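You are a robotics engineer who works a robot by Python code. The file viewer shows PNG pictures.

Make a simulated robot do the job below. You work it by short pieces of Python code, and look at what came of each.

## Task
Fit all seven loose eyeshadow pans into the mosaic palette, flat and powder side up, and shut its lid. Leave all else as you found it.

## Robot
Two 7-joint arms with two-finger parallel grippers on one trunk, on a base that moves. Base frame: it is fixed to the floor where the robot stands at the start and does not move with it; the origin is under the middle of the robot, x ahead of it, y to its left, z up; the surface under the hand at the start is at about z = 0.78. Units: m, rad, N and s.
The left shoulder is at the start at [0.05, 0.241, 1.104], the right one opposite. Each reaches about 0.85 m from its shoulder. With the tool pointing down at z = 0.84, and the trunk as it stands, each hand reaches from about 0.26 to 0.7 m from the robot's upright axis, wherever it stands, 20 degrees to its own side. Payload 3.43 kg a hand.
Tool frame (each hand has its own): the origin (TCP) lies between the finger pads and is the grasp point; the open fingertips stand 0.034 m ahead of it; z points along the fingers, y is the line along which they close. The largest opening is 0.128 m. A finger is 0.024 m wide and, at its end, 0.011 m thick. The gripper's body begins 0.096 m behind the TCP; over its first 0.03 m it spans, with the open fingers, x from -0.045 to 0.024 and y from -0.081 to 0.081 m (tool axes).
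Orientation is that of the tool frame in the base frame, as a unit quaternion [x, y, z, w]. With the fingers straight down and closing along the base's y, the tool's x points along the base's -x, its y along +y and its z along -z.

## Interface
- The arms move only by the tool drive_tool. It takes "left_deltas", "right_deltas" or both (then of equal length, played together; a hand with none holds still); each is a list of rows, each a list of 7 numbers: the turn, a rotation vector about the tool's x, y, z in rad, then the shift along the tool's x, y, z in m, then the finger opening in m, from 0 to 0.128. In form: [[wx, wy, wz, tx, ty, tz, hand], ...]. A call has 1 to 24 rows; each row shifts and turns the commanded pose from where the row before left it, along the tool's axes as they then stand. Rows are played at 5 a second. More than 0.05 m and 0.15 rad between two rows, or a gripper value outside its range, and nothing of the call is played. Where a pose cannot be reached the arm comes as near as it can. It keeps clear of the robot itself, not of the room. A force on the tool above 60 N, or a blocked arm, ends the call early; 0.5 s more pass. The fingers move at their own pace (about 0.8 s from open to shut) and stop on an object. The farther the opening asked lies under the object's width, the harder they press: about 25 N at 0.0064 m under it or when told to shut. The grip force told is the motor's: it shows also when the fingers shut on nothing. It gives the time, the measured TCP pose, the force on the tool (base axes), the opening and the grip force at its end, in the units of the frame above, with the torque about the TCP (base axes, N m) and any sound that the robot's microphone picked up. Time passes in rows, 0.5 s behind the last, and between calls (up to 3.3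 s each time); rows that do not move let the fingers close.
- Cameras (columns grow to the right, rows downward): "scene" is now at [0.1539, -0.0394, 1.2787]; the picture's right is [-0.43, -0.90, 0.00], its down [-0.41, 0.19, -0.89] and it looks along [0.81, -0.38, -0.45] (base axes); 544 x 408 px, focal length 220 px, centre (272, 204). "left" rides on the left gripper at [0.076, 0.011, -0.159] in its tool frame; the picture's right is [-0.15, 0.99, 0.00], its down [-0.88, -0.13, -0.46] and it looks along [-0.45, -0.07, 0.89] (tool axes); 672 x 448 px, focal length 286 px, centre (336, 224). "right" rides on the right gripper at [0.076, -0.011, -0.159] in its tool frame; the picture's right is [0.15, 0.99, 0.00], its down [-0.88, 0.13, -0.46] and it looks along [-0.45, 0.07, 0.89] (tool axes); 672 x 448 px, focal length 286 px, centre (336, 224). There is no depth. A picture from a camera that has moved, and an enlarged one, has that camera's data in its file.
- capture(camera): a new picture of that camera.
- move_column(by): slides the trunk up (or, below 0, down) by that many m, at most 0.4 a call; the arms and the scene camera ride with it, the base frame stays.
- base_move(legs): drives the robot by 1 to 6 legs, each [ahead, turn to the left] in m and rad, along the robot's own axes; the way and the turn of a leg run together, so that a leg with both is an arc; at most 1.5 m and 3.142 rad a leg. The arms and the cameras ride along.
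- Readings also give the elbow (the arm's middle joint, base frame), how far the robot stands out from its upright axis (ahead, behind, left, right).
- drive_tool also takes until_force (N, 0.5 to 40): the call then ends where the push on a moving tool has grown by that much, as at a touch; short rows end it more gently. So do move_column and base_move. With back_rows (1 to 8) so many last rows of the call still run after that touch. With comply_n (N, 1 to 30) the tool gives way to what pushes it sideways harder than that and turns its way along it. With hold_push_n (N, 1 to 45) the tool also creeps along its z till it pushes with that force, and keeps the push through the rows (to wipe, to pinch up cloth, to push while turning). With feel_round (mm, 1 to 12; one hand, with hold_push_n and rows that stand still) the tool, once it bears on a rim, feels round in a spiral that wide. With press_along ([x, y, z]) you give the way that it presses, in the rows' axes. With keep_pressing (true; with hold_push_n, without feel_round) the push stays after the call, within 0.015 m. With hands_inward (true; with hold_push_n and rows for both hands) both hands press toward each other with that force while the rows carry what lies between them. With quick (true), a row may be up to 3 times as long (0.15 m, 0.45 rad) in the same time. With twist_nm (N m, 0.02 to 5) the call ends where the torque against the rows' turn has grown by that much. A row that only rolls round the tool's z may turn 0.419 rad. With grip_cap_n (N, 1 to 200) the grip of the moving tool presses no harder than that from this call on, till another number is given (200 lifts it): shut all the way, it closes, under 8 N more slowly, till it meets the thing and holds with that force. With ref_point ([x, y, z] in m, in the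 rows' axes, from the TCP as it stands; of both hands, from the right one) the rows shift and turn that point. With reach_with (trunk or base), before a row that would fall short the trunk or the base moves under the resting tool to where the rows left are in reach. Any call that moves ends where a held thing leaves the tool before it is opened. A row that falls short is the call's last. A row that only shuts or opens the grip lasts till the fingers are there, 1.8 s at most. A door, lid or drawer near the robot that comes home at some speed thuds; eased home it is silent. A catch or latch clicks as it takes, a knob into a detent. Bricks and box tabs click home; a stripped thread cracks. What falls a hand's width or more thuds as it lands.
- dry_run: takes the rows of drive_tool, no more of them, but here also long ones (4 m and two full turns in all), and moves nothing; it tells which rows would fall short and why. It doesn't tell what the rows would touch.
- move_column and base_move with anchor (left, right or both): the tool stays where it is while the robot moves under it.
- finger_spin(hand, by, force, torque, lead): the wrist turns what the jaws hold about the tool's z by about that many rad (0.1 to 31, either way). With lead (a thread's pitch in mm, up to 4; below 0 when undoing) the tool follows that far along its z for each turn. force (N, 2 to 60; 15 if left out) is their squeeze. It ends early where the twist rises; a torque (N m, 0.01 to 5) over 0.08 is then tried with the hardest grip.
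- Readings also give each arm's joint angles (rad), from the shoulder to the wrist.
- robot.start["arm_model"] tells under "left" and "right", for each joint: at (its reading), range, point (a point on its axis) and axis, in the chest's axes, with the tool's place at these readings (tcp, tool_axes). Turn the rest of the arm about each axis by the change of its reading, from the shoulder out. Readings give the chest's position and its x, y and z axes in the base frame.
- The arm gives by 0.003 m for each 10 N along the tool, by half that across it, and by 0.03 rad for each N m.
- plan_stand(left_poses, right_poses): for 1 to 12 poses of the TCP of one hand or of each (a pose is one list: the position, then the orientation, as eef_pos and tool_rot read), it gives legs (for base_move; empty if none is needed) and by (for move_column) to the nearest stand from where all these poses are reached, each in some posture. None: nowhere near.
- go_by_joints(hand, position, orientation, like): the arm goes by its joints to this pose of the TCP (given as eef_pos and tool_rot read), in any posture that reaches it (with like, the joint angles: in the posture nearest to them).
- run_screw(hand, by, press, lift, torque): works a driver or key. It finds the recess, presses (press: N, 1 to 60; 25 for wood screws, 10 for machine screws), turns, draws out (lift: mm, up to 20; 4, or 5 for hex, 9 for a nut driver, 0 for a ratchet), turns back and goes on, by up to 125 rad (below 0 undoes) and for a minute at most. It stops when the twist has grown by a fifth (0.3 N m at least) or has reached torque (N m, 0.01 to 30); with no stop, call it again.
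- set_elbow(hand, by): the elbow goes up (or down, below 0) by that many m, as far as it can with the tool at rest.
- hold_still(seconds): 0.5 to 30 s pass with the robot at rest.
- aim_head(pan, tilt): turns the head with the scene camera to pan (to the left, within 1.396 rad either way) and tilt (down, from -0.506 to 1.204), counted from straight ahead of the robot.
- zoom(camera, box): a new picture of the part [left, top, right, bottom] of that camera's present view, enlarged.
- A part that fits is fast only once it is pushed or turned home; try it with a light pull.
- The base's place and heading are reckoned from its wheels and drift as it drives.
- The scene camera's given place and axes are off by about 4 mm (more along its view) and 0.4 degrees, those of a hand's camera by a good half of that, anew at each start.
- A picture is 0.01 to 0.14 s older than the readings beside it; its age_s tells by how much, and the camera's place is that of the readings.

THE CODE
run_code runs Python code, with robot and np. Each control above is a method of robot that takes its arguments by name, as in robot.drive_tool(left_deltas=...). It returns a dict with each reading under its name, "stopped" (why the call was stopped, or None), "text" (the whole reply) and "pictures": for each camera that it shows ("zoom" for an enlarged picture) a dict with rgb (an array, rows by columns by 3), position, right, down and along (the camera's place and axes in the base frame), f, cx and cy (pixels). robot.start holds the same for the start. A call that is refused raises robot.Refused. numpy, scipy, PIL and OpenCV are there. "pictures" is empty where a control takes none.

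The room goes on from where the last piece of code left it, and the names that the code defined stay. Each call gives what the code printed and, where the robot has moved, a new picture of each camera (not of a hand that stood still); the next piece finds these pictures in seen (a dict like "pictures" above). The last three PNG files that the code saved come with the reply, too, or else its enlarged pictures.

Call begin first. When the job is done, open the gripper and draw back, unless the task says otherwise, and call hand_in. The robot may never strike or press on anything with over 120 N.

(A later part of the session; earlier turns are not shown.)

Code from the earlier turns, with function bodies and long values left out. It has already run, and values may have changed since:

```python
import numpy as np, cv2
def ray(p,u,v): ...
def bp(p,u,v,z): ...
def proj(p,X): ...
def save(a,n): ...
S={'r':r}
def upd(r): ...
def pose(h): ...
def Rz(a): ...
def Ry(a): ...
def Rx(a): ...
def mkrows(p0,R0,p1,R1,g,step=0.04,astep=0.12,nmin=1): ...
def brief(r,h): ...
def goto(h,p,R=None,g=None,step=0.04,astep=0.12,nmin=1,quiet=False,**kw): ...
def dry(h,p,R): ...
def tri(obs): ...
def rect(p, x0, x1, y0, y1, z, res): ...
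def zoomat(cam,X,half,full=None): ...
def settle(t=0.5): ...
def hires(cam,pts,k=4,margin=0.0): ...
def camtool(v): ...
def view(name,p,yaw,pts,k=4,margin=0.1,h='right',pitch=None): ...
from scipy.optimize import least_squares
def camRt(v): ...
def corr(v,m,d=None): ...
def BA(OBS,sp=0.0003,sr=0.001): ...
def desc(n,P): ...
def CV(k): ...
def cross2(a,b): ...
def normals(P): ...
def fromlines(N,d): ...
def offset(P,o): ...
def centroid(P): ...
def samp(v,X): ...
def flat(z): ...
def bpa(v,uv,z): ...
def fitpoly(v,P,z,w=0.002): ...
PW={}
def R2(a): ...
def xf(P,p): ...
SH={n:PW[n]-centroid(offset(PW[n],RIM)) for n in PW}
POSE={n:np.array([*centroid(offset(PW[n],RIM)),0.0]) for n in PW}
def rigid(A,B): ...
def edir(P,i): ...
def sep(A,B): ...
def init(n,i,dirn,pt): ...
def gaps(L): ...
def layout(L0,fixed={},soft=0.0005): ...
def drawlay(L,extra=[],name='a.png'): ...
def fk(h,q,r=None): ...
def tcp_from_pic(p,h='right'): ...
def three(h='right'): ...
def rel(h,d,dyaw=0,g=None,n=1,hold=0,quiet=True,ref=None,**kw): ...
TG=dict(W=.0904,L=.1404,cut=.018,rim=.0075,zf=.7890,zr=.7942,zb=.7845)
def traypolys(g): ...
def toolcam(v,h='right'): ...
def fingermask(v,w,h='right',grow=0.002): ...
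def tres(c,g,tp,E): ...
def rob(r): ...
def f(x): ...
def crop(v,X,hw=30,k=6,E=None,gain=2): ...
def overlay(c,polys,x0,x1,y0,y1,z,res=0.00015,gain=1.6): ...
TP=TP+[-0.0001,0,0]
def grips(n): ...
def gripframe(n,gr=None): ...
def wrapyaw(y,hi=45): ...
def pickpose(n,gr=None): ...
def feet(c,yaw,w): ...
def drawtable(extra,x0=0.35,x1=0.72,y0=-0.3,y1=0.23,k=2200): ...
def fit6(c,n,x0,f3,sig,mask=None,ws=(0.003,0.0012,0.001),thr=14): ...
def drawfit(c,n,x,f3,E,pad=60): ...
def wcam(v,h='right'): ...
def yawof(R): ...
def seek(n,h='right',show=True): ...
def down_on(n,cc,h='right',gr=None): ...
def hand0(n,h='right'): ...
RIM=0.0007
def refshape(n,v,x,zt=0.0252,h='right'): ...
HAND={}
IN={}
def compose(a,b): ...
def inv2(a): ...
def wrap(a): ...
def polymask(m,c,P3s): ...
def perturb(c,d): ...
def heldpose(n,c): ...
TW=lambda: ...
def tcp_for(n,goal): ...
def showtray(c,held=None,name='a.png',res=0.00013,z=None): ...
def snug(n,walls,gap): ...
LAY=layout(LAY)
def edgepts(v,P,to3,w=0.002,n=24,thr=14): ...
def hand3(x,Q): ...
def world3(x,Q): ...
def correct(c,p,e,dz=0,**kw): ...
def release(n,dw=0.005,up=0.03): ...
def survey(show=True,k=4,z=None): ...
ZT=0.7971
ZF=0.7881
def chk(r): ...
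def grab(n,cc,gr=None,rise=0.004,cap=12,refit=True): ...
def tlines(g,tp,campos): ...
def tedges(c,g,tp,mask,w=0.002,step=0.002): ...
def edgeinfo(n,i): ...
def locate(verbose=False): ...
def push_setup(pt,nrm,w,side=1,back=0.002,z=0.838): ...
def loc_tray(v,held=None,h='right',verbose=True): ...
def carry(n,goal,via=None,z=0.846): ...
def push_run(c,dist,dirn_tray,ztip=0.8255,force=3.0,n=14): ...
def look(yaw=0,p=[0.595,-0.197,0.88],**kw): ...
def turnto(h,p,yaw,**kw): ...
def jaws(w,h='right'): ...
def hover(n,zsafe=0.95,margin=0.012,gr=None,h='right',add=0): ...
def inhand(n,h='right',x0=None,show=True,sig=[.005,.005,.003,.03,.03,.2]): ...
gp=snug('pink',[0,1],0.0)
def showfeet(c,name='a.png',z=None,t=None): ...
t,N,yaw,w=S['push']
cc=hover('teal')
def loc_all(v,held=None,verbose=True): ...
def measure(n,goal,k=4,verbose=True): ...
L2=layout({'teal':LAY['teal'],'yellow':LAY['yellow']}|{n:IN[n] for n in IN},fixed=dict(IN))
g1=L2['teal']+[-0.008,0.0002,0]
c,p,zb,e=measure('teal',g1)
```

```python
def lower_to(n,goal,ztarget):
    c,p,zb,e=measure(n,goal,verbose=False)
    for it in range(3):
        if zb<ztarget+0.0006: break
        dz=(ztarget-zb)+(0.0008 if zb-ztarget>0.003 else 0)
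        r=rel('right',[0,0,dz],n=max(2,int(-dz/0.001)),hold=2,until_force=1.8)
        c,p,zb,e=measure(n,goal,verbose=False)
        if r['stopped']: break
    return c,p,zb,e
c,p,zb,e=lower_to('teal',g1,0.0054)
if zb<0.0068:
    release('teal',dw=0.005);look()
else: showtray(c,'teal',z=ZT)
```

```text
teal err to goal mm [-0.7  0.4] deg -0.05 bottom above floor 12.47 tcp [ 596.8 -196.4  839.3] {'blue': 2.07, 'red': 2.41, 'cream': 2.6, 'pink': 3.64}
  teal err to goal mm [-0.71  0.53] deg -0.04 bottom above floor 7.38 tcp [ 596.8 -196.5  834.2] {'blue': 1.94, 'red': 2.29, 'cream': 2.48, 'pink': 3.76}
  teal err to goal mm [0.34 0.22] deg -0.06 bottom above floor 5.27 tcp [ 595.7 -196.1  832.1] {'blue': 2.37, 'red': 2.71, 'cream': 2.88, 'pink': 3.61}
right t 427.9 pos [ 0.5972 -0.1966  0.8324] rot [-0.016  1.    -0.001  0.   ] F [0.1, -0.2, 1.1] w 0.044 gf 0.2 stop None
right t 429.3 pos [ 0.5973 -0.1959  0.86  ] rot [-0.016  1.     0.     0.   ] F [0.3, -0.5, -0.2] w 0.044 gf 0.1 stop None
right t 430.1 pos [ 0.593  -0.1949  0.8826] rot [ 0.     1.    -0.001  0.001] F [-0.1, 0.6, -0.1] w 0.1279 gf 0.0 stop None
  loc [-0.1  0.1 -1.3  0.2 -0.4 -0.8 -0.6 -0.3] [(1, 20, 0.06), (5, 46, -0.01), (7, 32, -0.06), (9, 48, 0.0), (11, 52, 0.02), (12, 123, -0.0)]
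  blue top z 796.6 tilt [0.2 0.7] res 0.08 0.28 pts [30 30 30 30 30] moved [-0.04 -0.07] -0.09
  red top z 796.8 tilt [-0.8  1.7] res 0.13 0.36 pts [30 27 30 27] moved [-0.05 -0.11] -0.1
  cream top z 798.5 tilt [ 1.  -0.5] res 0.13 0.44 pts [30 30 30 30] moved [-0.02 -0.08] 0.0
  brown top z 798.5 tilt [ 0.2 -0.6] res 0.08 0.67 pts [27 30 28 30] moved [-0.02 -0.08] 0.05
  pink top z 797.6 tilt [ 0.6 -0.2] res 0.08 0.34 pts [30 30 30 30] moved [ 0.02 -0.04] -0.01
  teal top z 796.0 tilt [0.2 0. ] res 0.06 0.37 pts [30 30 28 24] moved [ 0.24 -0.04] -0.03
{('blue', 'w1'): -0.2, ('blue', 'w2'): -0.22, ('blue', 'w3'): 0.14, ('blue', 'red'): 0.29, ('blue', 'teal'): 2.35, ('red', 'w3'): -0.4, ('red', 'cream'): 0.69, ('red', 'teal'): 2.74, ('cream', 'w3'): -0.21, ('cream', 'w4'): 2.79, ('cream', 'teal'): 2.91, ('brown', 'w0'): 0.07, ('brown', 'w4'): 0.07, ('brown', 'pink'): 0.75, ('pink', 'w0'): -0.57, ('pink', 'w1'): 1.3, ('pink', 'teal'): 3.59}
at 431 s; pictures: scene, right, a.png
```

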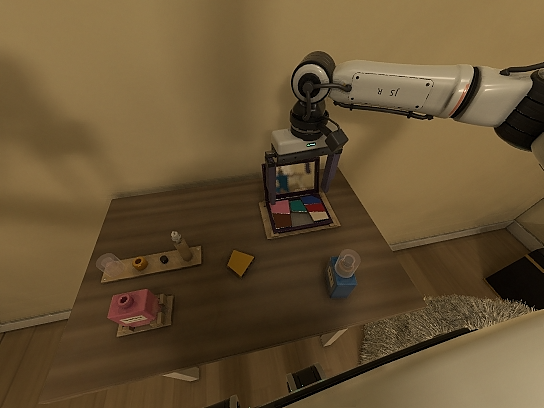

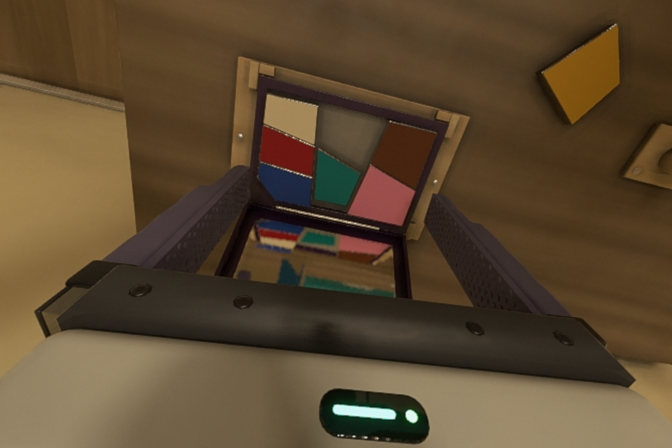

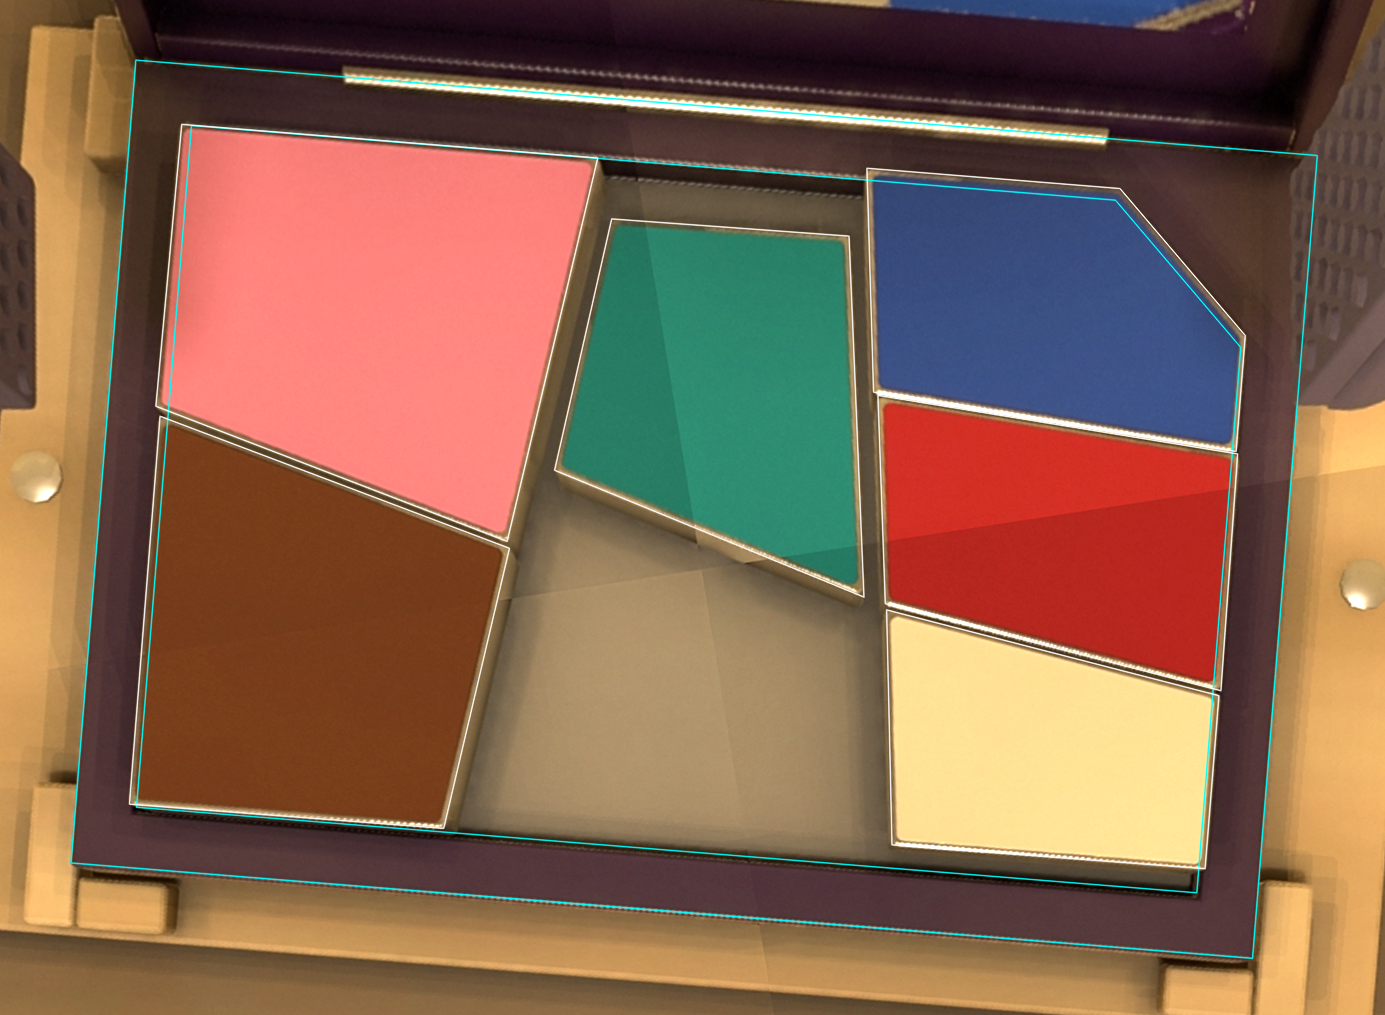

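```python
rel('right',[0,0,0],g=0.0,hold=4,grip_cap_n=200);jaws(0.0)
rel('right',[0,0,0],g=0.0,hold=1,grip_cap_n=12)
a,b,N=edgeinfo('teal',3);pt=a+(b-a)*0.52;print(a,b,N,pt)
c=push_setup(pt,N,0.0,1,back=0.003)
showfeet(c,'b.png',t=S['push'][0])
F=[xf(f_,inv2(TP)) for f_ in feet(S['push'][0],S['push'][2],0.0)]
cl={n:round(min(sep(xf(offset(SH[n],RIM),IN[n]),f_[::-1] if cross2(f_[1]-f_[0],f_[2]-f_[1])>0 else f_) for f_ in F)*1000,1) for n in IN};print(cl,'near wall',np.vstack(F)[:,0].min())
assert min(cl.values())>2.5 and np.vstack(F)[:,0].min()>0.003
push_run(c,0.016,[1,-0.17])
IN['teal']=L2['teal']+[0.0007,-0.0008,0]
look();
```

```text
[ 0.0346 -0.0932] [ 0.0478 -0.0518] [-0.9528  0.3036] [ 0.0415 -0.0716]
right t 437.4 pos [ 0.5704 -0.1932  0.8607] rot [ 0.829  0.559 -0.001 -0.001] F [0.8, 1.1, 0.5] w 0.0 gf 18.1 stop None
  loc [-0.2 -0.1 -1.4  0.5 -1.1 -0.4 -0.3 -0.7] [(1, 13, -0.09), (5, 47, 0.02), (7, 2, -0.23), (8, 50, -0.02), (9, 76, -0.01), (11, 12, 0.09), (12, 82, -0.01)]
tcp [ 571.181  -190.197   837.2717] aim [ 570.0014 -191.0902] yaw -112.57844641462472 -112.29137332226668
{'blue': np.float64(28.1), 'red': np.float64(13.6), 'cream': np.float64(14.0), 'brown': np.float64(8.2), 'pink': np.float64(11.1), 'teal': np.float64(3.0)} near wall 0.013991214007031183
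right t 441.1 pos [ 0.5707 -0.1914  0.8265] rot [0.832 0.555 0.002 0.   ] F [-0.2, -0.3, 0.4] w 0.0 gf 18.7 stop None
right t 443.8 pos [ 0.5824 -0.1933  0.825 ] rot [0.832 0.555 0.001 0.   ] F [-1.3, -0.2, 0.3] w 0.0 gf 18.2 stop stopped in row 10 (right hand): the force on the tool changed by as much as was asked; the commanded pose now lies on the row's line, as far along as the tool got
right t 449.4 pos [ 0.595  -0.1944  0.8809] rot [-0.003  1.     0.    -0.001] F [0.3, -0.2, 0.4] w 0.1281 gf 0.2 stop None
  loc [-0.1 -0.2 -1.3  0.3 -0.5  1.1 -0.1 -0.4] [(5, 47, -0.02), (7, 34, -0.06), (9, 49, -0.0), (11, 52, 0.02), (12, 122, -0.01)]
  blue top z 796.9 tilt [0.1 0.5] res 0.09 0.15 pts [30 30 30 30 30] moved [ 0.77 -0.1 ] 0.07
  red top z 797.1 tilt [-1.   1.8] res 0.12 0.42 pts [30 27 30 27] moved [0.79 0.05] 0.04
  cream top z 798.4 tilt [ 0.9 -0.6] res 0.12 0.44 pts [30 30 30 30] moved [0.82 0.02] -0.02
  brown top z 798.5 tilt [ 0.2 -0.5] res 0.09 0.62 pts [27 30 28 30] moved [0.8  0.02] 0.02
  pink top z 797.6 tilt [ 0.6 -0.3] res 0.08 0.35 pts [30 30 30 30] moved [0.79 0.02] 0.03
  teal top z 796.2 tilt [-0.1  0. ] res 0.08 0.3 pts [30 30 30 30] moved [ 1.13 -0.22] -0.5
{('blue', 'w1'): -0.98, ('blue', 'w2'): -0.86, ('blue', 'w3'): 0.01, ('blue', 'red'): 0.3, ('blue', 'teal'): 0.5, ('red', 'w3'): -0.36, ('red', 'cream'): 0.67, ('red', 'teal'): 0.87, ('cream', 'w3'): -0.19, ('cream', 'w4'): 3.61, ('brown', 'w0'): 0.04, ('brown', 'w4'): 0.87, ('brown', 'pink'): 0.74, ('pink', 'w0'): -0.59, ('pink', 'w1'): 0.49, ('pink', 'teal'): 3.31, ('teal', 'w1'): -1.02}
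at 450 s; pictures: scene, b.png, a.png
```

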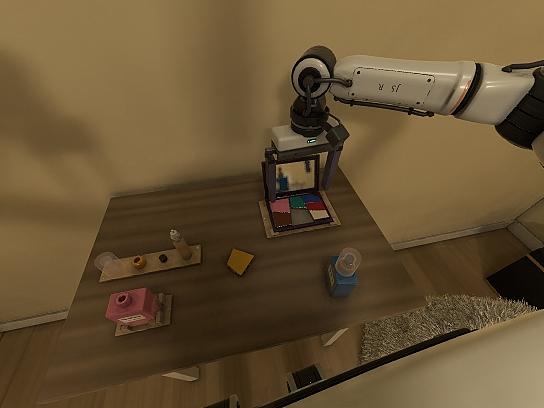

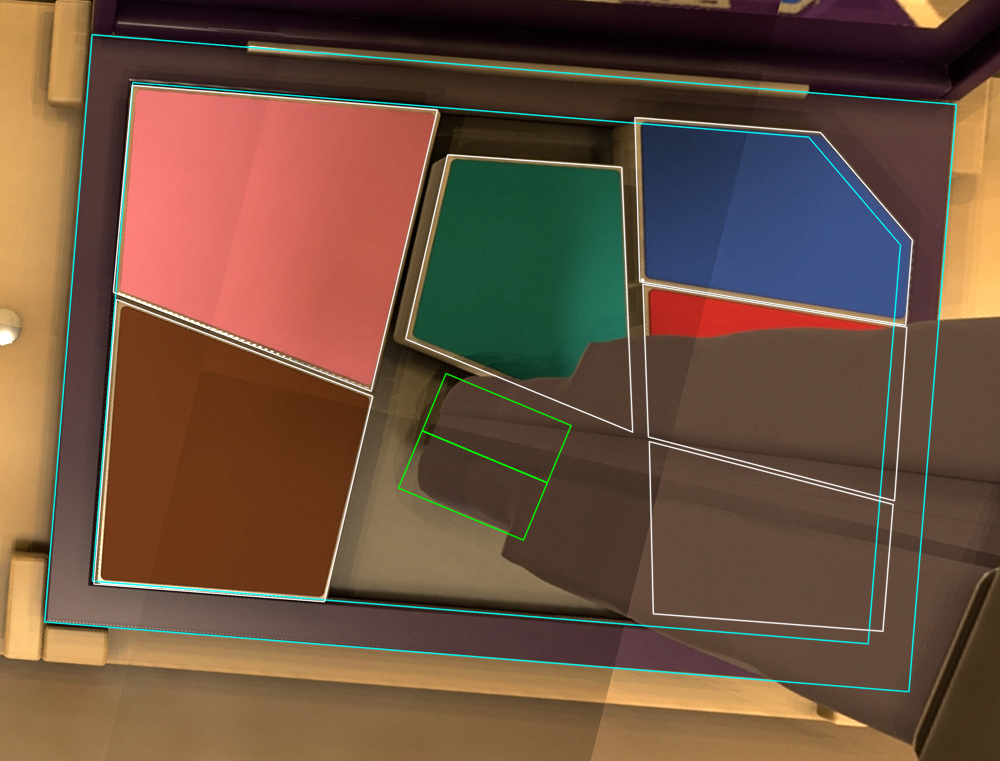

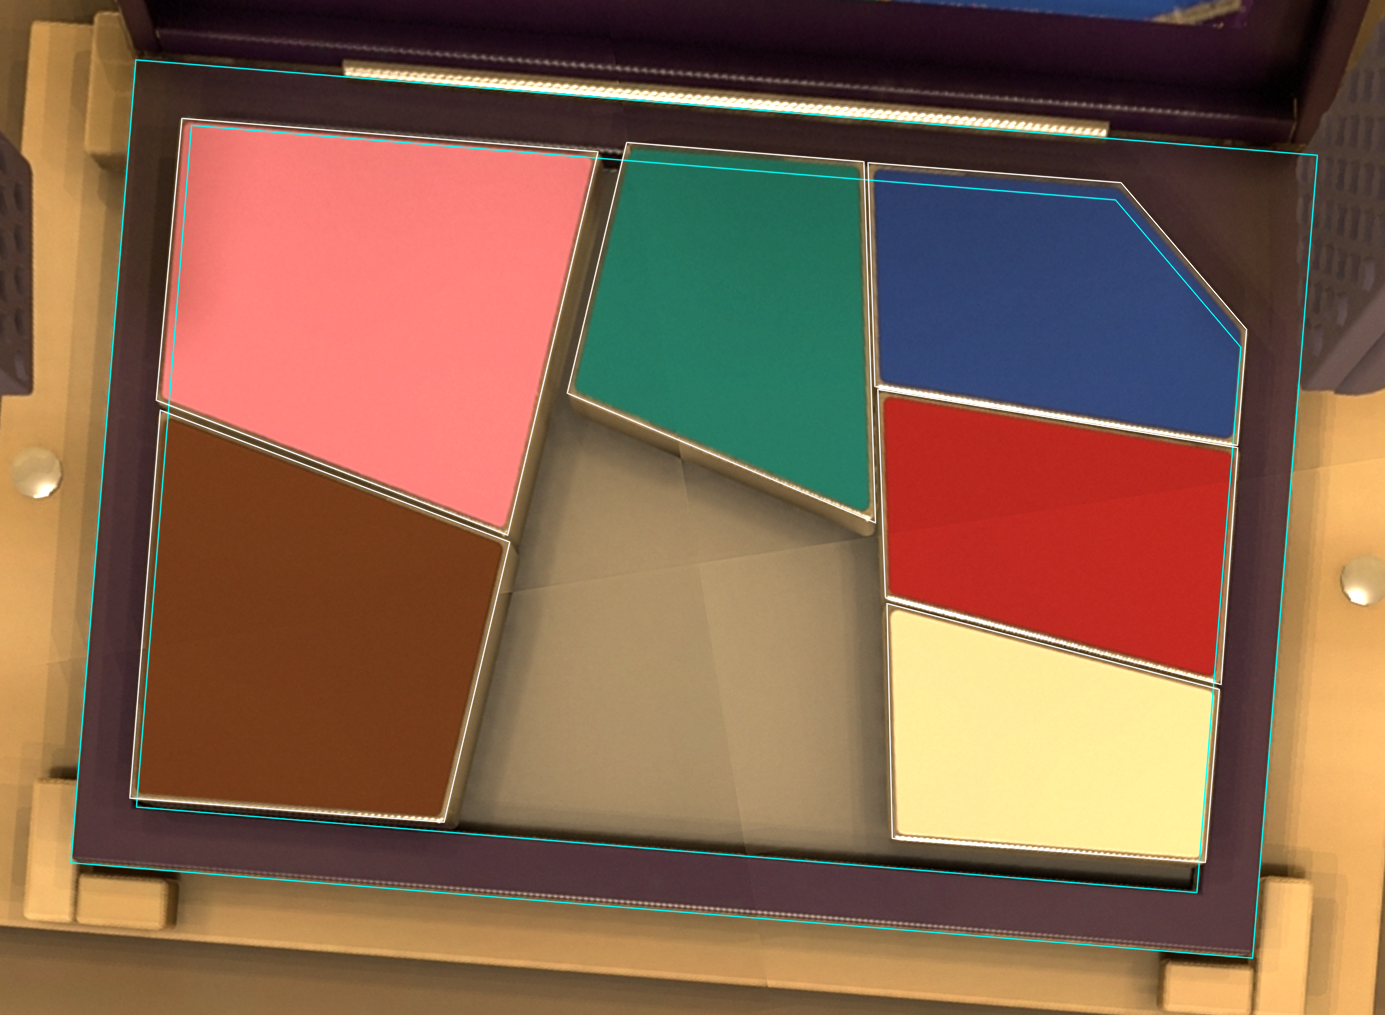

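```python
for n in IN: IN[n]=IN[n]-[0.00079,0,0]
L2=layout({'yellow':LAY['yellow']}|{n:IN[n] for n in IN},fixed=dict(IN))
print({k:round(float(v)*1000,2) for k,v in gaps(L2).items() if 'yellow' in k})
cc=hover('yellow')
assert np.abs(POSE['yellow'][:2]-[0.492,-0.0135]).max()<0.004
grab('yellow',cc,rise=0.0046)
```

```text
{('yellow', 'w4'): 1.31, ('yellow', 'red'): 1.96, ('yellow', 'cream'): 1.94, ('yellow', 'brown'): 1.47, ('yellow', 'pink'): 2.13, ('yellow', 'teal'): 1.35}
right t 458.5 pos [ 0.5036 -0.0163  0.9497] rot [ 0.939 -0.345 -0.001 -0.003] F [-0.7, -0.8, 0.0] w 0.0669 gf 0.1 stop None
right t 460.1 pos [ 0.5019 -0.0178  0.8421] rot [ 0.939 -0.344 -0.001  0.002] F [0.4, -0.5, 0.1] w 0.0669 gf 0.1 stop None
yellow at [490.7 -15.8 788.2] [-0.01 -0.03 -5.64] pts [30 29 30 29] res 0.26 tcp [501.9 -17.8 843. ]
right t 464.4 pos [ 0.5028 -0.0212  0.8146] rot [ 0.921 -0.389 -0.001  0.001] F [-0.6, -0.5, 0.5] w 0.0669 gf 0.1 stop stopped in row 12 (right hand): the force on the tool changed by as much as was asked; the commanded pose now lies on the row's line, as far along as the tool got
on table [-12.08   5.55  25.77] [   0.02    0.   -139.81] 0.22171336000720906 [30 29 30 29]
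shape change mm [[-0.32, -0.02], [0.07, 0.02], [0.14, 0.05], [0.12, -0.05]]
yellow area -2174 <0: 84.2> 53.0 <1: 80.7> 53.8 <2: 80.7> 42.5 <3: 114.4> 39.7
yellow in hand [-11.74   5.48  25.08] [   0.02   -0.   -139.83] pts [30 29 30 29] res 0.16 w 0.0669 0.1
  grip centre in tool [ 0.3  1.7 25.1] yaw off -0.1
yellow in hand [-11.77   3.24  29.78] [ -0.01  -0.01 220.16] pts [30 29 30 28] res 0.11 w 0.0669 0.0
right t 468.4 pos [ 0.5006 -0.0239  0.8183] rot [ 0.921 -0.389 -0.001  0.002] F [0.0, -0.6, -0.5] w 0.0534 gf 11.7 stop None
yellow in hand [-11.76   3.26  29.37] [ -0.04   0.18 220.12] pts [28 11 30 20] res 0.29 w 0.0534 11.7
yellow in hand [-11.65   3.26  29.16] [  0.06   0.29 219.97] pts [27 11 30 20] res 0.41 w 0.0534 12.1
at 471 s; pictures: scene, right, a.png, b.png
```

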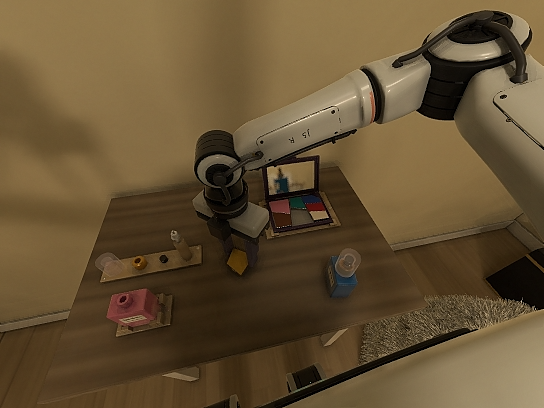

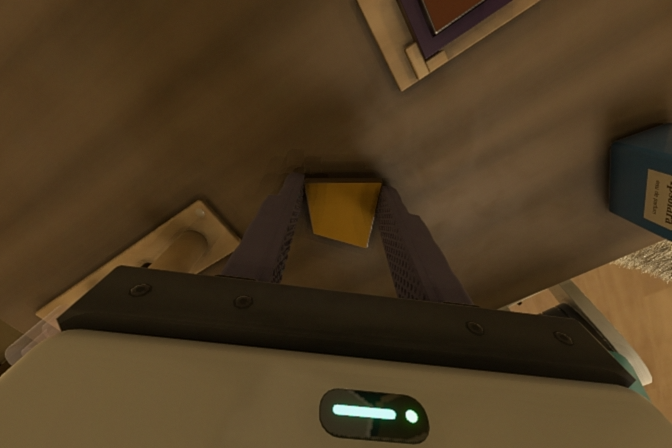

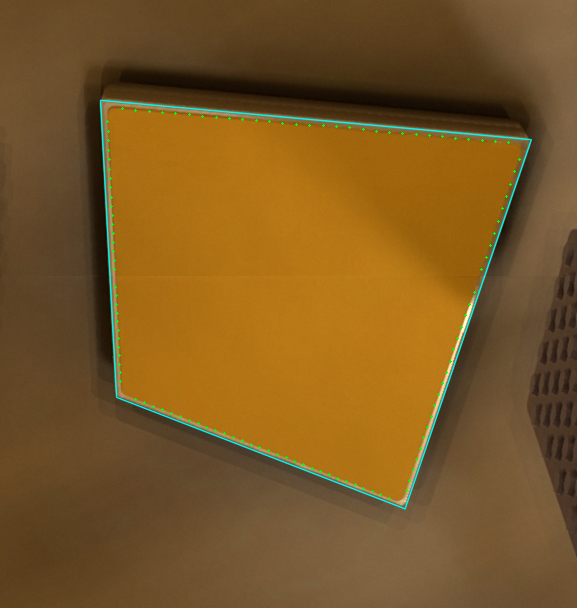

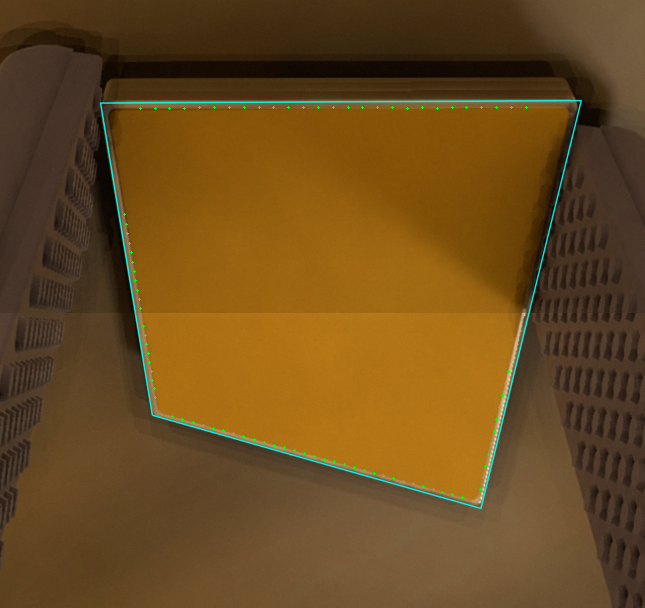

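```python
old=offset(PW['yellow']-centroid(offset(PW['yellow'],0.0008)),0.00005);desc('old',old);print((old-SH['yellow'])*1000)
p_=rigid(old,SH['yellow']);SH['yellow']=xf(old,p_)
inhand('yellow',show=False,sig=[.002,.001,.0005,.01,.01,.1])
L2=layout({'yellow':LAY['yellow']}|{n:IN[n] for n in IN},fixed=dict(IN));gy=L2['yellow']
print({k:round(float(v)*1000,2) for k,v in gaps(L2).items() if 'yellow' in k})
c,p,zb,e=carry('yellow',gy)
correct(c,p,e*[0.75,0.75,1],dz=0.013-zb,n=4,hold=2);c,p,zb,e=measure('yellow',gy)
inhand('yellow',sig=[.002,.001,.0005,.03,.03,.1])
showtray(c,'yellow',z=ZT)
```

```text
old area -2178 <0: 83.6> 53.1 <1: 81.1> 53.6 <2: 80.7> 42.5 <3: 114.5> 40.0
[[ 0.2207 -0.0056]
 [-0.0835  0.0868]
 [-0.0287 -0.0534]
 [-0.1069 -0.0342]]
yellow in hand [-11.73   3.25  29.3 ] [  0.13   0.33 220.04] pts [27 11 30 20] res 0.09 w 0.0534 12.1
{('yellow', 'w4'): 1.38, ('yellow', 'red'): 2.03, ('yellow', 'cream'): 2.01, ('yellow', 'brown'): 1.54, ('yellow', 'pink'): 2.2, ('yellow', 'teal'): 1.42}
right t 480.5 pos [ 0.5023 -0.0229  0.8312] rot [ 0.119  0.993  0.002 -0.003] F [-0.9, -0.3, -0.3] w 0.0534 gf 12.0 stop None
right t 484.7 pos [ 0.5527 -0.1936  0.8459] rot [ 0.113  0.994 -0.002 -0.001] F [-1.2, -0.4, -0.2] w 0.0534 gf 11.4 stop None
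yellow in hand [-11.88   3.28  29.65] [  0.2   -0.04 220.1 ] pts [28 11 30 18] res 0.2 w 0.0534 12.0
  loc+ [ 0.1  0.4 -0.2 -0.3  0.  -0.1] [(4, 0.07), (5, -0.07), (7, -0.22)] {'blue': [0.01, None, None, None, -0.5], 'teal': [0.03, None, 0.03, None]}
  yellow err to goal mm [ 1.49 -0.78] deg -0.26 bottom above floor 18.86 tcp [ 552.5 -192.7  845.6] {'red': 3.05, 'cream': 2.85, 'brown': 1.11, 'pink': 1.59, 'teal': 3.0, 'w4': -0.23}
  loc+ [ 0.1  0.2 -0.2 -0.1 -0.  -0.1] [(4, 0.09), (5, -0.06), (7, -0.22)] {'blue': [-0.0, None, None, None, -0.42], 'teal': [0.01, None, 0.01, None]}
  yellow err to goal mm [0.68 0.42] deg -0.26 bottom above floor 13.87 tcp [ 553.2 -194.   840.6] {'red': 1.76, 'cream': 1.56, 'brown': 2.18, 'pink': 2.66, 'teal': 1.86, 'w4': 0.57}
yellow in hand [-12.     3.28  29.92] [  0.13  -0.2  220.14] pts [28 11 30 19] res 0.15 w 0.0534 11.9
at 487 s; pictures: scene, right, b.png, a.png
```

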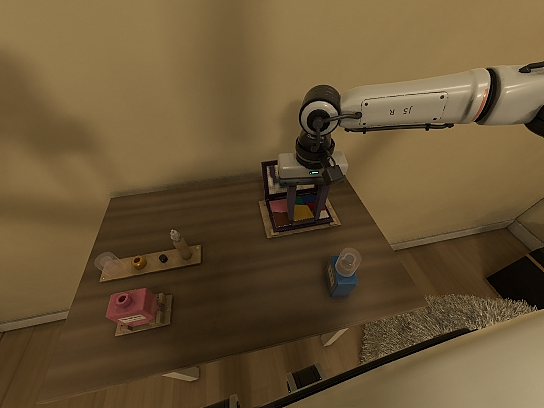

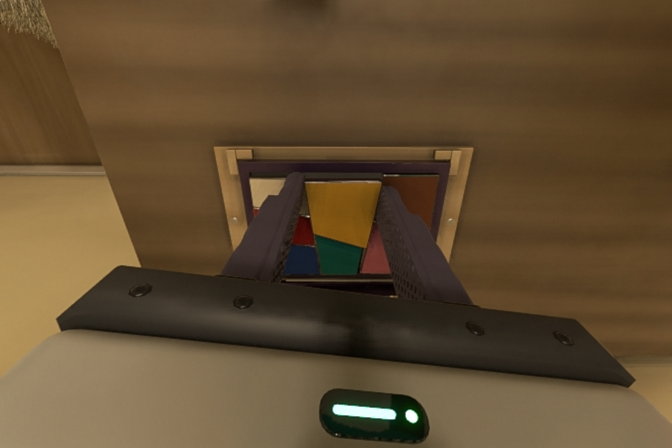

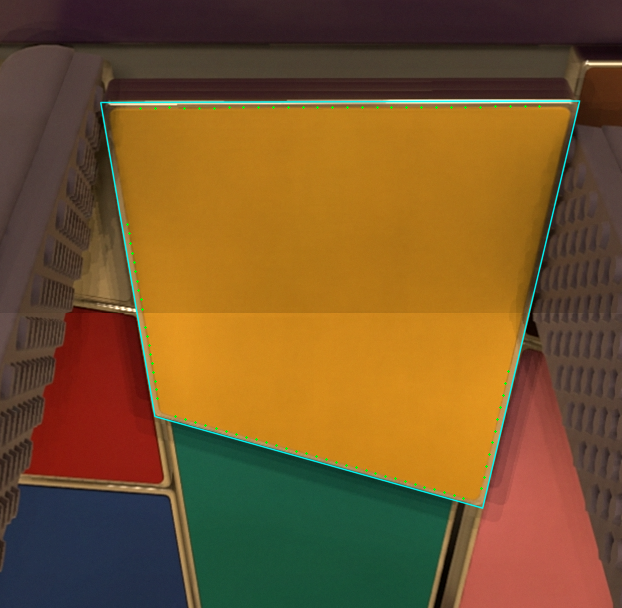

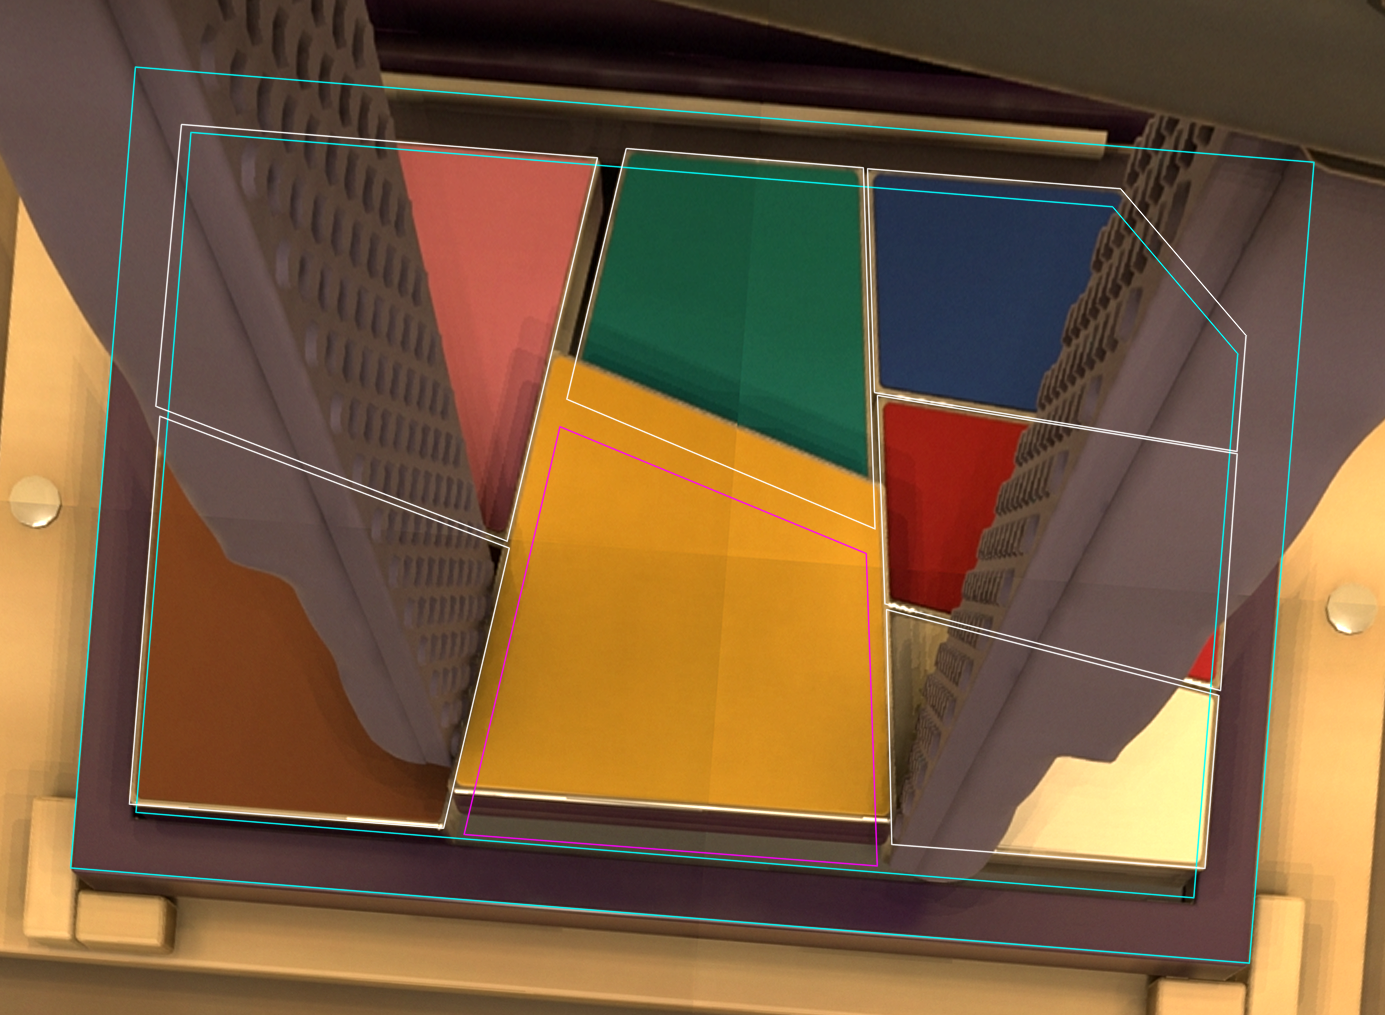

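```python
c,p,zb,e=measure('yellow',gy,verbose=False)
correct(c,p,e*[0.8,0.6,1],dz=0.0108-zb,n=3,hold=2,until_force=1.8);c,p,zb,e=measure('yellow',gy,verbose=False)
if np.abs(e[:2]).max()<0.0008:
    r=rel('right',[0,0,0.0078-zb],n=4,hold=2,until_force=1.8);c,p,zb,e=measure('yellow',gy)
showtray(c,'yellow',z=ZT)
```

```text
yellow err to goal mm [0.54 0.44] deg -0.3 bottom above floor 13.59 tcp [ 553.2 -194.   840.6] {'red': 1.73, 'cream': 1.51, 'brown': 2.19, 'pink': 2.64, 'teal': 1.7, 'w4': 0.7}
  yellow err to goal mm [-0.44 -1.44] deg 0.19 bottom above floor 10.47 tcp [ 554.3 -192.   837.5] {'red': 3.36, 'cream': 3.48, 'brown': -0.04, 'pink': 0.74, 'teal': 1.4, 'w4': 1.73}
at 488 s; pictures: scene, right, a.png
```

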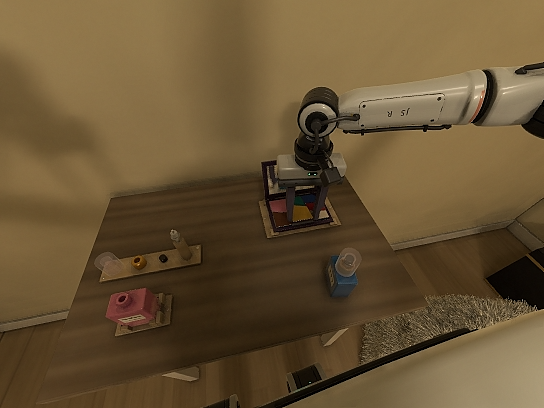

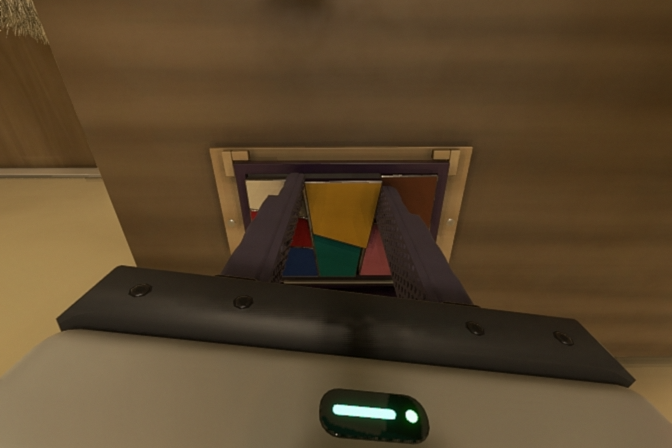

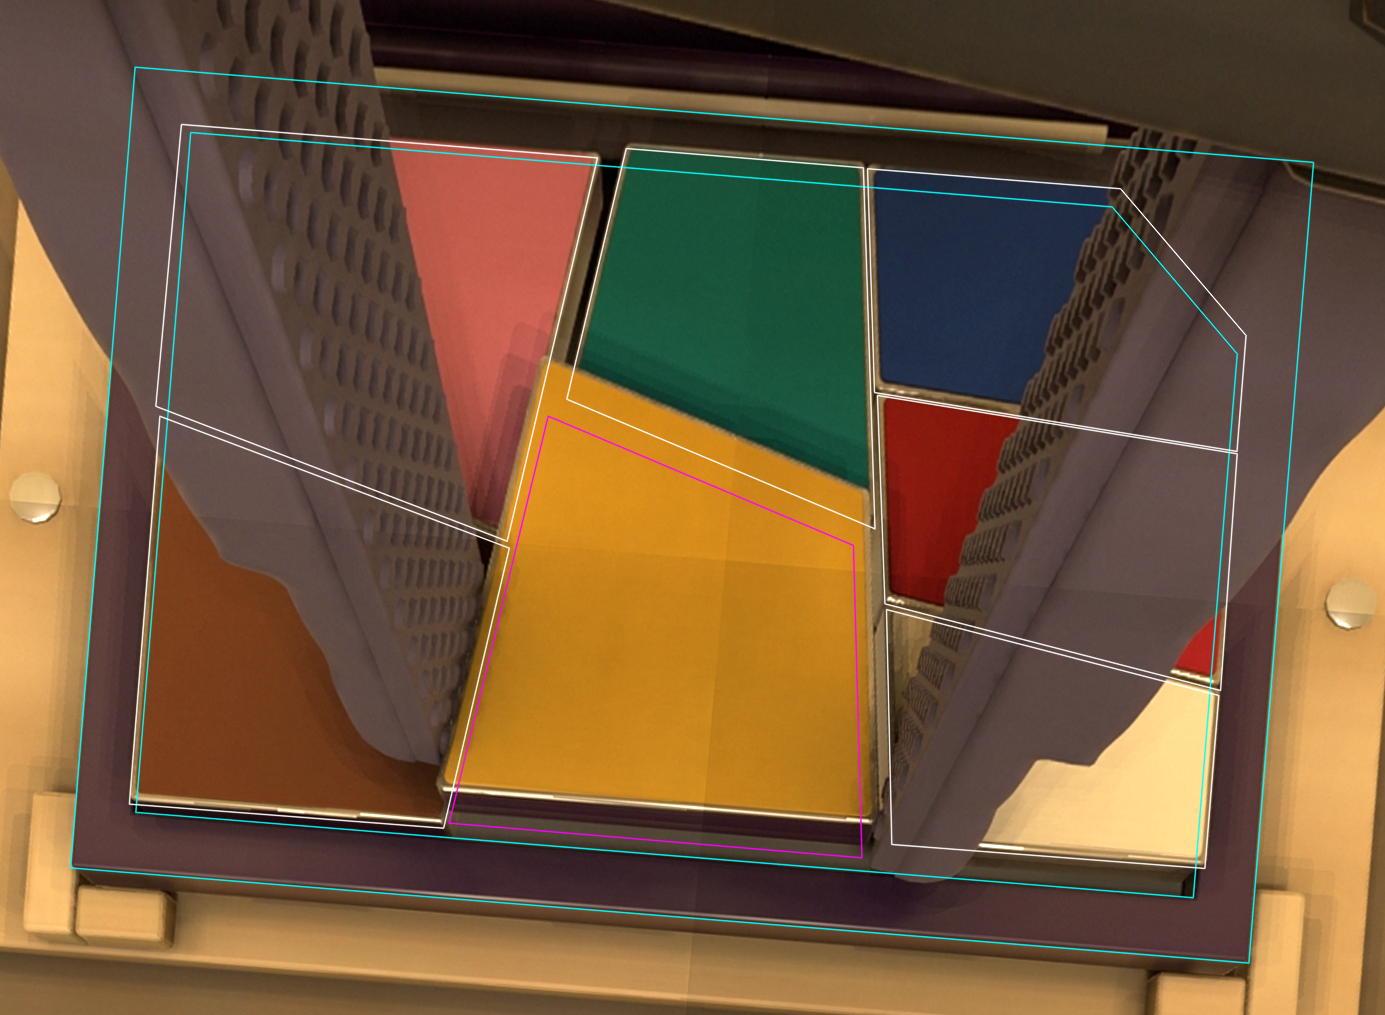

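```python
def edgepts(v,P,to3,w=0.002,n=24,thr=14,mask=None):
    N=normals(P);s=np.arange(-w-0.0003,w,0.00005);out=[];ce=centroid(P)
    Q=np.vstack([ce+k*((1-t)*P+t*np.roll(P,-1,0)-ce) for k in(.3,.6,.8) for t in (0,.25,.5,.75)]);col,uv=samp(v,to3(Q));ok=~np.isnan(col).any(1)
    if mask is not None: ok[ok]=mask[uv[ok,1].astype(int),uv[ok,0].astype(int)]==0
    if ok.sum()<2: return np.zeros((0,3))
    cc=np.median(col[ok],0)
    for i in range(len(P)):
        a,b=P[i],P[(i+1)%len(P)];L=np.linalg.norm(b-a);m=min(0.35,(w+0.001)/L);t_=(b-a)/L
        for t in np.linspace(m,1-m,n):
            Q=a+t*(b-a)+s[:,None]*N[i]
            c,uv=samp(v,to3(np.stack([Q-t_*0.00025,Q,Q+t_*0.00025])));c=c.mean(0);uv=uv[1]
            if np.isnan(c).any(): continue
            if np.any(np.abs((uv[:,1]+3)%448-5)<5) and v['rgb'].shape[0]>448: continue
            c0=c[:6].mean(0)
            if np.linalg.norm(c0/c0.sum()-cc/cc.sum())>0.05 or not .45<c0.sum()/cc.sum()<1.5: continue
            g=np.linalg.norm(c[5:]-c[:-5],axis=1);k=np.argmax(g>thr*0.8)
            if k<2: continue
            k0=k;c0=c[max(k0-2,0):k0+1].mean(0)
            d=np.linalg.norm(c-c0,axis=1);d[:k0]=0
            h=max(thr*.6,min(0.5*d[k0+5:k0+13].max(),35));k=np.argmax(d>h)
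            if k<1: continue
            fr=(h-d[k-1])/(d[k]-d[k-1]);out.append((i,*(uv[k-1]+fr*(uv[k]-uv[k-1]))))
    return np.array(out).reshape(-1,3)
def loc_all(v,held=None,verbose=True):
    c0=loc_tray(v,held,verbose=verbose);m=c0['mask'];E0=c0['E'];E0=E0[(E0[:,0]==5)|(E0[:,0]==7)];d=np.zeros(6)
    for w in (0.002,0.001):
        c=perturb(c0,d);PE={}
        for n in IN:
            P=xf(SH[n],compose(TP,IN[n]));E=edgepts(c,P,flat(ZT),w,n=30,mask=m)
            if len(E): E=E[m[E[:,2].astype(int),E[:,1].astype(int)]==0]
            if len(E)>5: PE[n]=(P,normals(P),E)
        def pres(c,n):
            P,N,E=PE[n];i=E[:,0].astype(int);return ((bpa(c,E[:,1:],ZT)[:,:2]-P[i])*N[i]).sum(1)
        f=lambda d:np.concatenate([rob(tres(perturb(c0,d),TG,TP,E0)/0.0001)*0.15]+[rob(pres(perturb(c0,d),n)/0.0001)*0.25 for n in PE]+[d[:3]/0.001,d[3:]/0.001])
        d=least_squares(f,d,x_scale=0.001).x
    c=perturb(c0,d)
    if verbose:
        r=tres(c,TG,TP,c0['E'])*1000;E0=c0['E']
        print('  loc+',(d*1000).round(1),[(int(i),round(float(np.median(r[E0[:,0]==i])),2)) for i in np.unique(E0[:,0])],{n:[round(float(np.median(pres(c,n)[PE[n][2][:,0]==i]))*1000,2) if (PE[n][2][:,0]==i).sum()>2 else None for i in range(len(SH[n]))] for n in PE})
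    return c
HAND['yellow'][:5]=[-0.01182,0.00327,0.0295,0.002,0.0]
c,p,zb,e=measure('yellow',gy)
showtray(c,'yellow',z=ZT)
```

```text
loc [ 0.2  0.1 -0.7 -0.3  0.   0.3 -0.1 -0.4] [(4, 34, 0.02), (5, 20, -0.02), (7, 13, -0.2), (9, 48, 0.0), (11, 43, 0.02), (12, 123, 0.01)]
  loc+ [ 0.1  0.4 -0.2 -0.6  0.  -0.2] [(4, 0.81), (5, -0.14), (7, -0.29), (9, -0.5), (11, 0.29), (12, 0.82)] {'blue': [0.05, None, None, None, -0.28], 'red': [-0.07, None, None, 0.05], 'cream': [0.0, -0.0, None, None], 'brown': [None, 0.07, 0.04, None], 'pink': [0.1, 0.12, None, None], 'teal': [-0.02, None, -0.0, None]}
  yellow err to goal mm [ 0.41 -1.49] deg 0.2 bottom above floor 10.68 tcp [ 553.7 -192.   837.3] {'red': 3.5, 'cream': 3.62, 'brown': 0.04, 'pink': 0.83, 'teal': 2.22, 'w4': 0.88}
at 488 s; pictures: a.png
```

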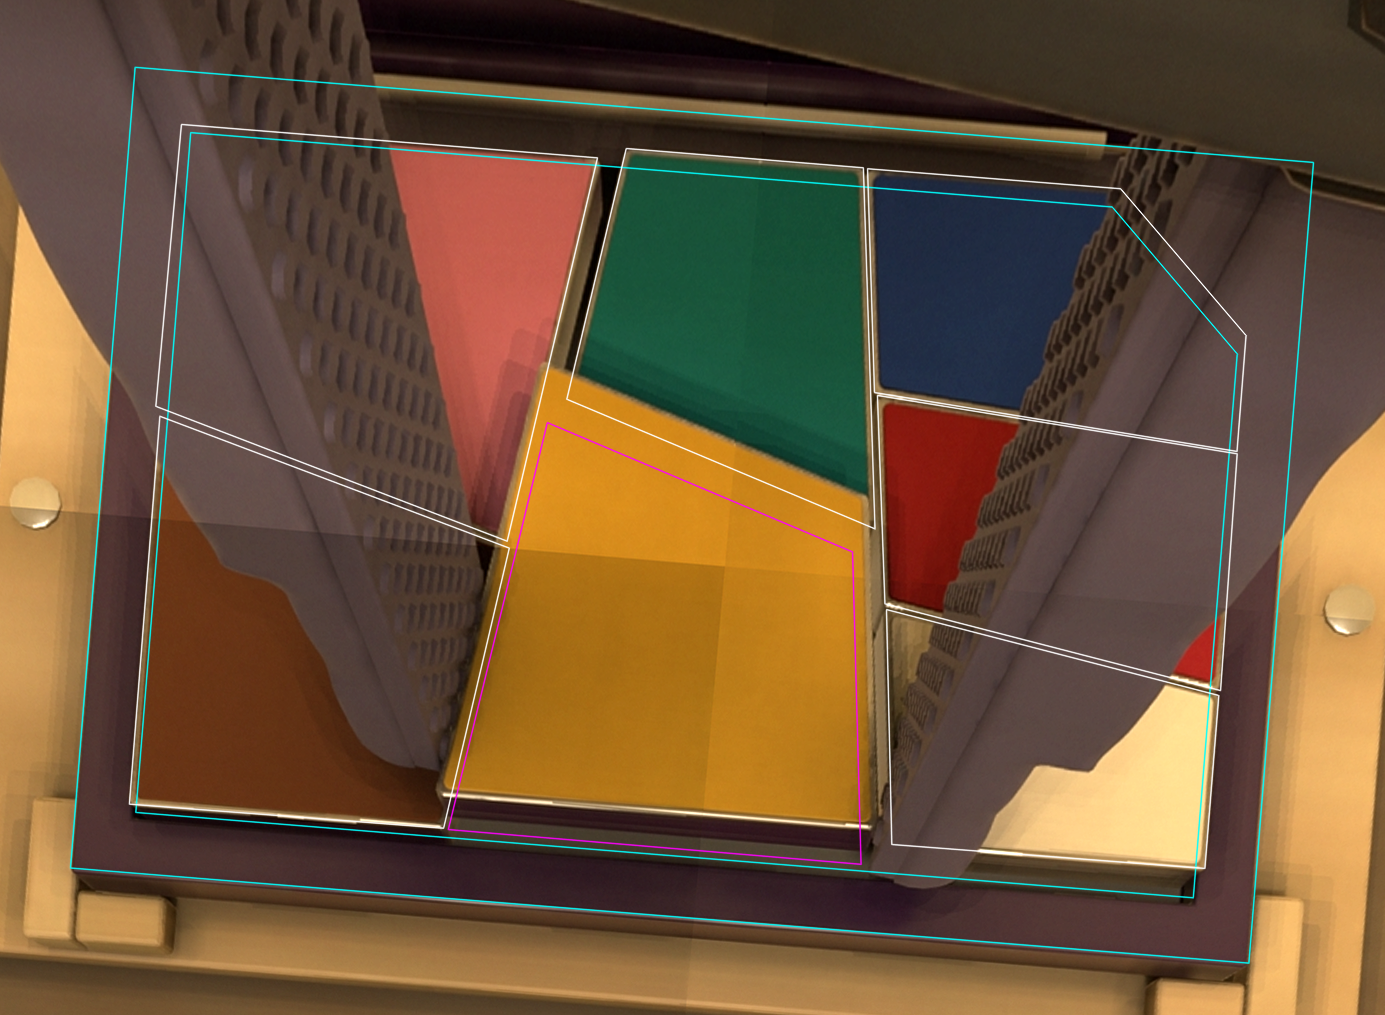

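```python
gy2=gy+[-0.0002,-0.0001,0]
def mingap():
    L=dict(IN);L['yellow']=S['held'];return min(v for k,v in gaps(L).items() if 'yellow' in k)
c,p,zb,e=measure('yellow',gy2,verbose=False)
for it in range(6):
    if mingap()>0.00075 and abs(e[1])<0.0006: break
    correct(c,p,e*[0.5,0.55,0.5],dz=max(0,0.0105-zb),n=1,hold=3);c,p,zb,e=measure('yellow',gy2,verbose=False)
if mingap()>0.00075:
    r=rel('right',[0,0,0.0078-zb],n=4,hold=2);c,p,zb,e=measure('yellow',gy2,verbose=False);brief(r,'right')
showtray(c,'yellow',z=ZT)
```

```text
yellow err to goal mm [ 0.22 -1.58] deg 0.2 bottom above floor 10.69 tcp [ 553.7 -192.   837.3] {'red': 3.5, 'cream': 3.62, 'brown': 0.04, 'pink': 0.83, 'teal': 2.23, 'w4': 0.87}
  yellow err to goal mm [ 0.4  -0.47] deg 0.17 bottom above floor 10.55 tcp [ 553.4 -193.1  837.2] {'red': 2.42, 'cream': 2.52, 'brown': 1.19, 'pink': 1.96, 'teal': 2.07, 'w4': 0.69}
  yellow err to goal mm [-0.38  0.75] deg 0.16 bottom above floor 10.38 tcp [ 554.1 -194.4  837. ] {'red': 1.12, 'cream': 1.22, 'brown': 2.27, 'pink': 3.03, 'teal': 0.95, 'w4': 1.48}
  yellow err to goal mm [ 0.4 -0.6] deg -0.35 bottom above floor 11.37 tcp [ 553.4 -193.1  838. ] {'red': 2.68, 'cream': 2.43, 'brown': 1.26, 'pink': 1.69, 'teal': 2.05, 'w4': 0.61}
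  yellow err to goal mm [ 0.46 -0.57] deg -0.33 bottom above floor 11.31 tcp [ 553.4 -193.1  838. ] {'red': 2.65, 'cream': 2.41, 'brown': 1.31, 'pink': 1.74, 'teal': 2.1, 'w4': 0.56}
  yellow err to goal mm [-0.51 -0.24] deg 0.19 bottom above floor 11.12 tcp [ 554.2 -193.4  837.7] {'red': 2.08, 'cream': 2.2, 'brown': 1.26, 'pink': 2.04, 'teal': 1.13, 'w4': 1.6}
  yellow err to goal mm [-0.4  -0.28] deg 0.16 bottom above floor 8.17 tcp [ 554.2 -193.4  834.8] {'red': 2.14, 'cream': 2.24, 'brown': 1.25, 'pink': 2.02, 'teal': 1.26, 'w4': 1.5}
right t 493.5 pos [ 0.5542 -0.1937  0.8352] rot [ 0.118  0.993 -0.002 -0.001] F [0.1, 0.1, -0.2] w 0.0534 gf 11.7 stop None
at 494 s; pictures: scene, a.png
```

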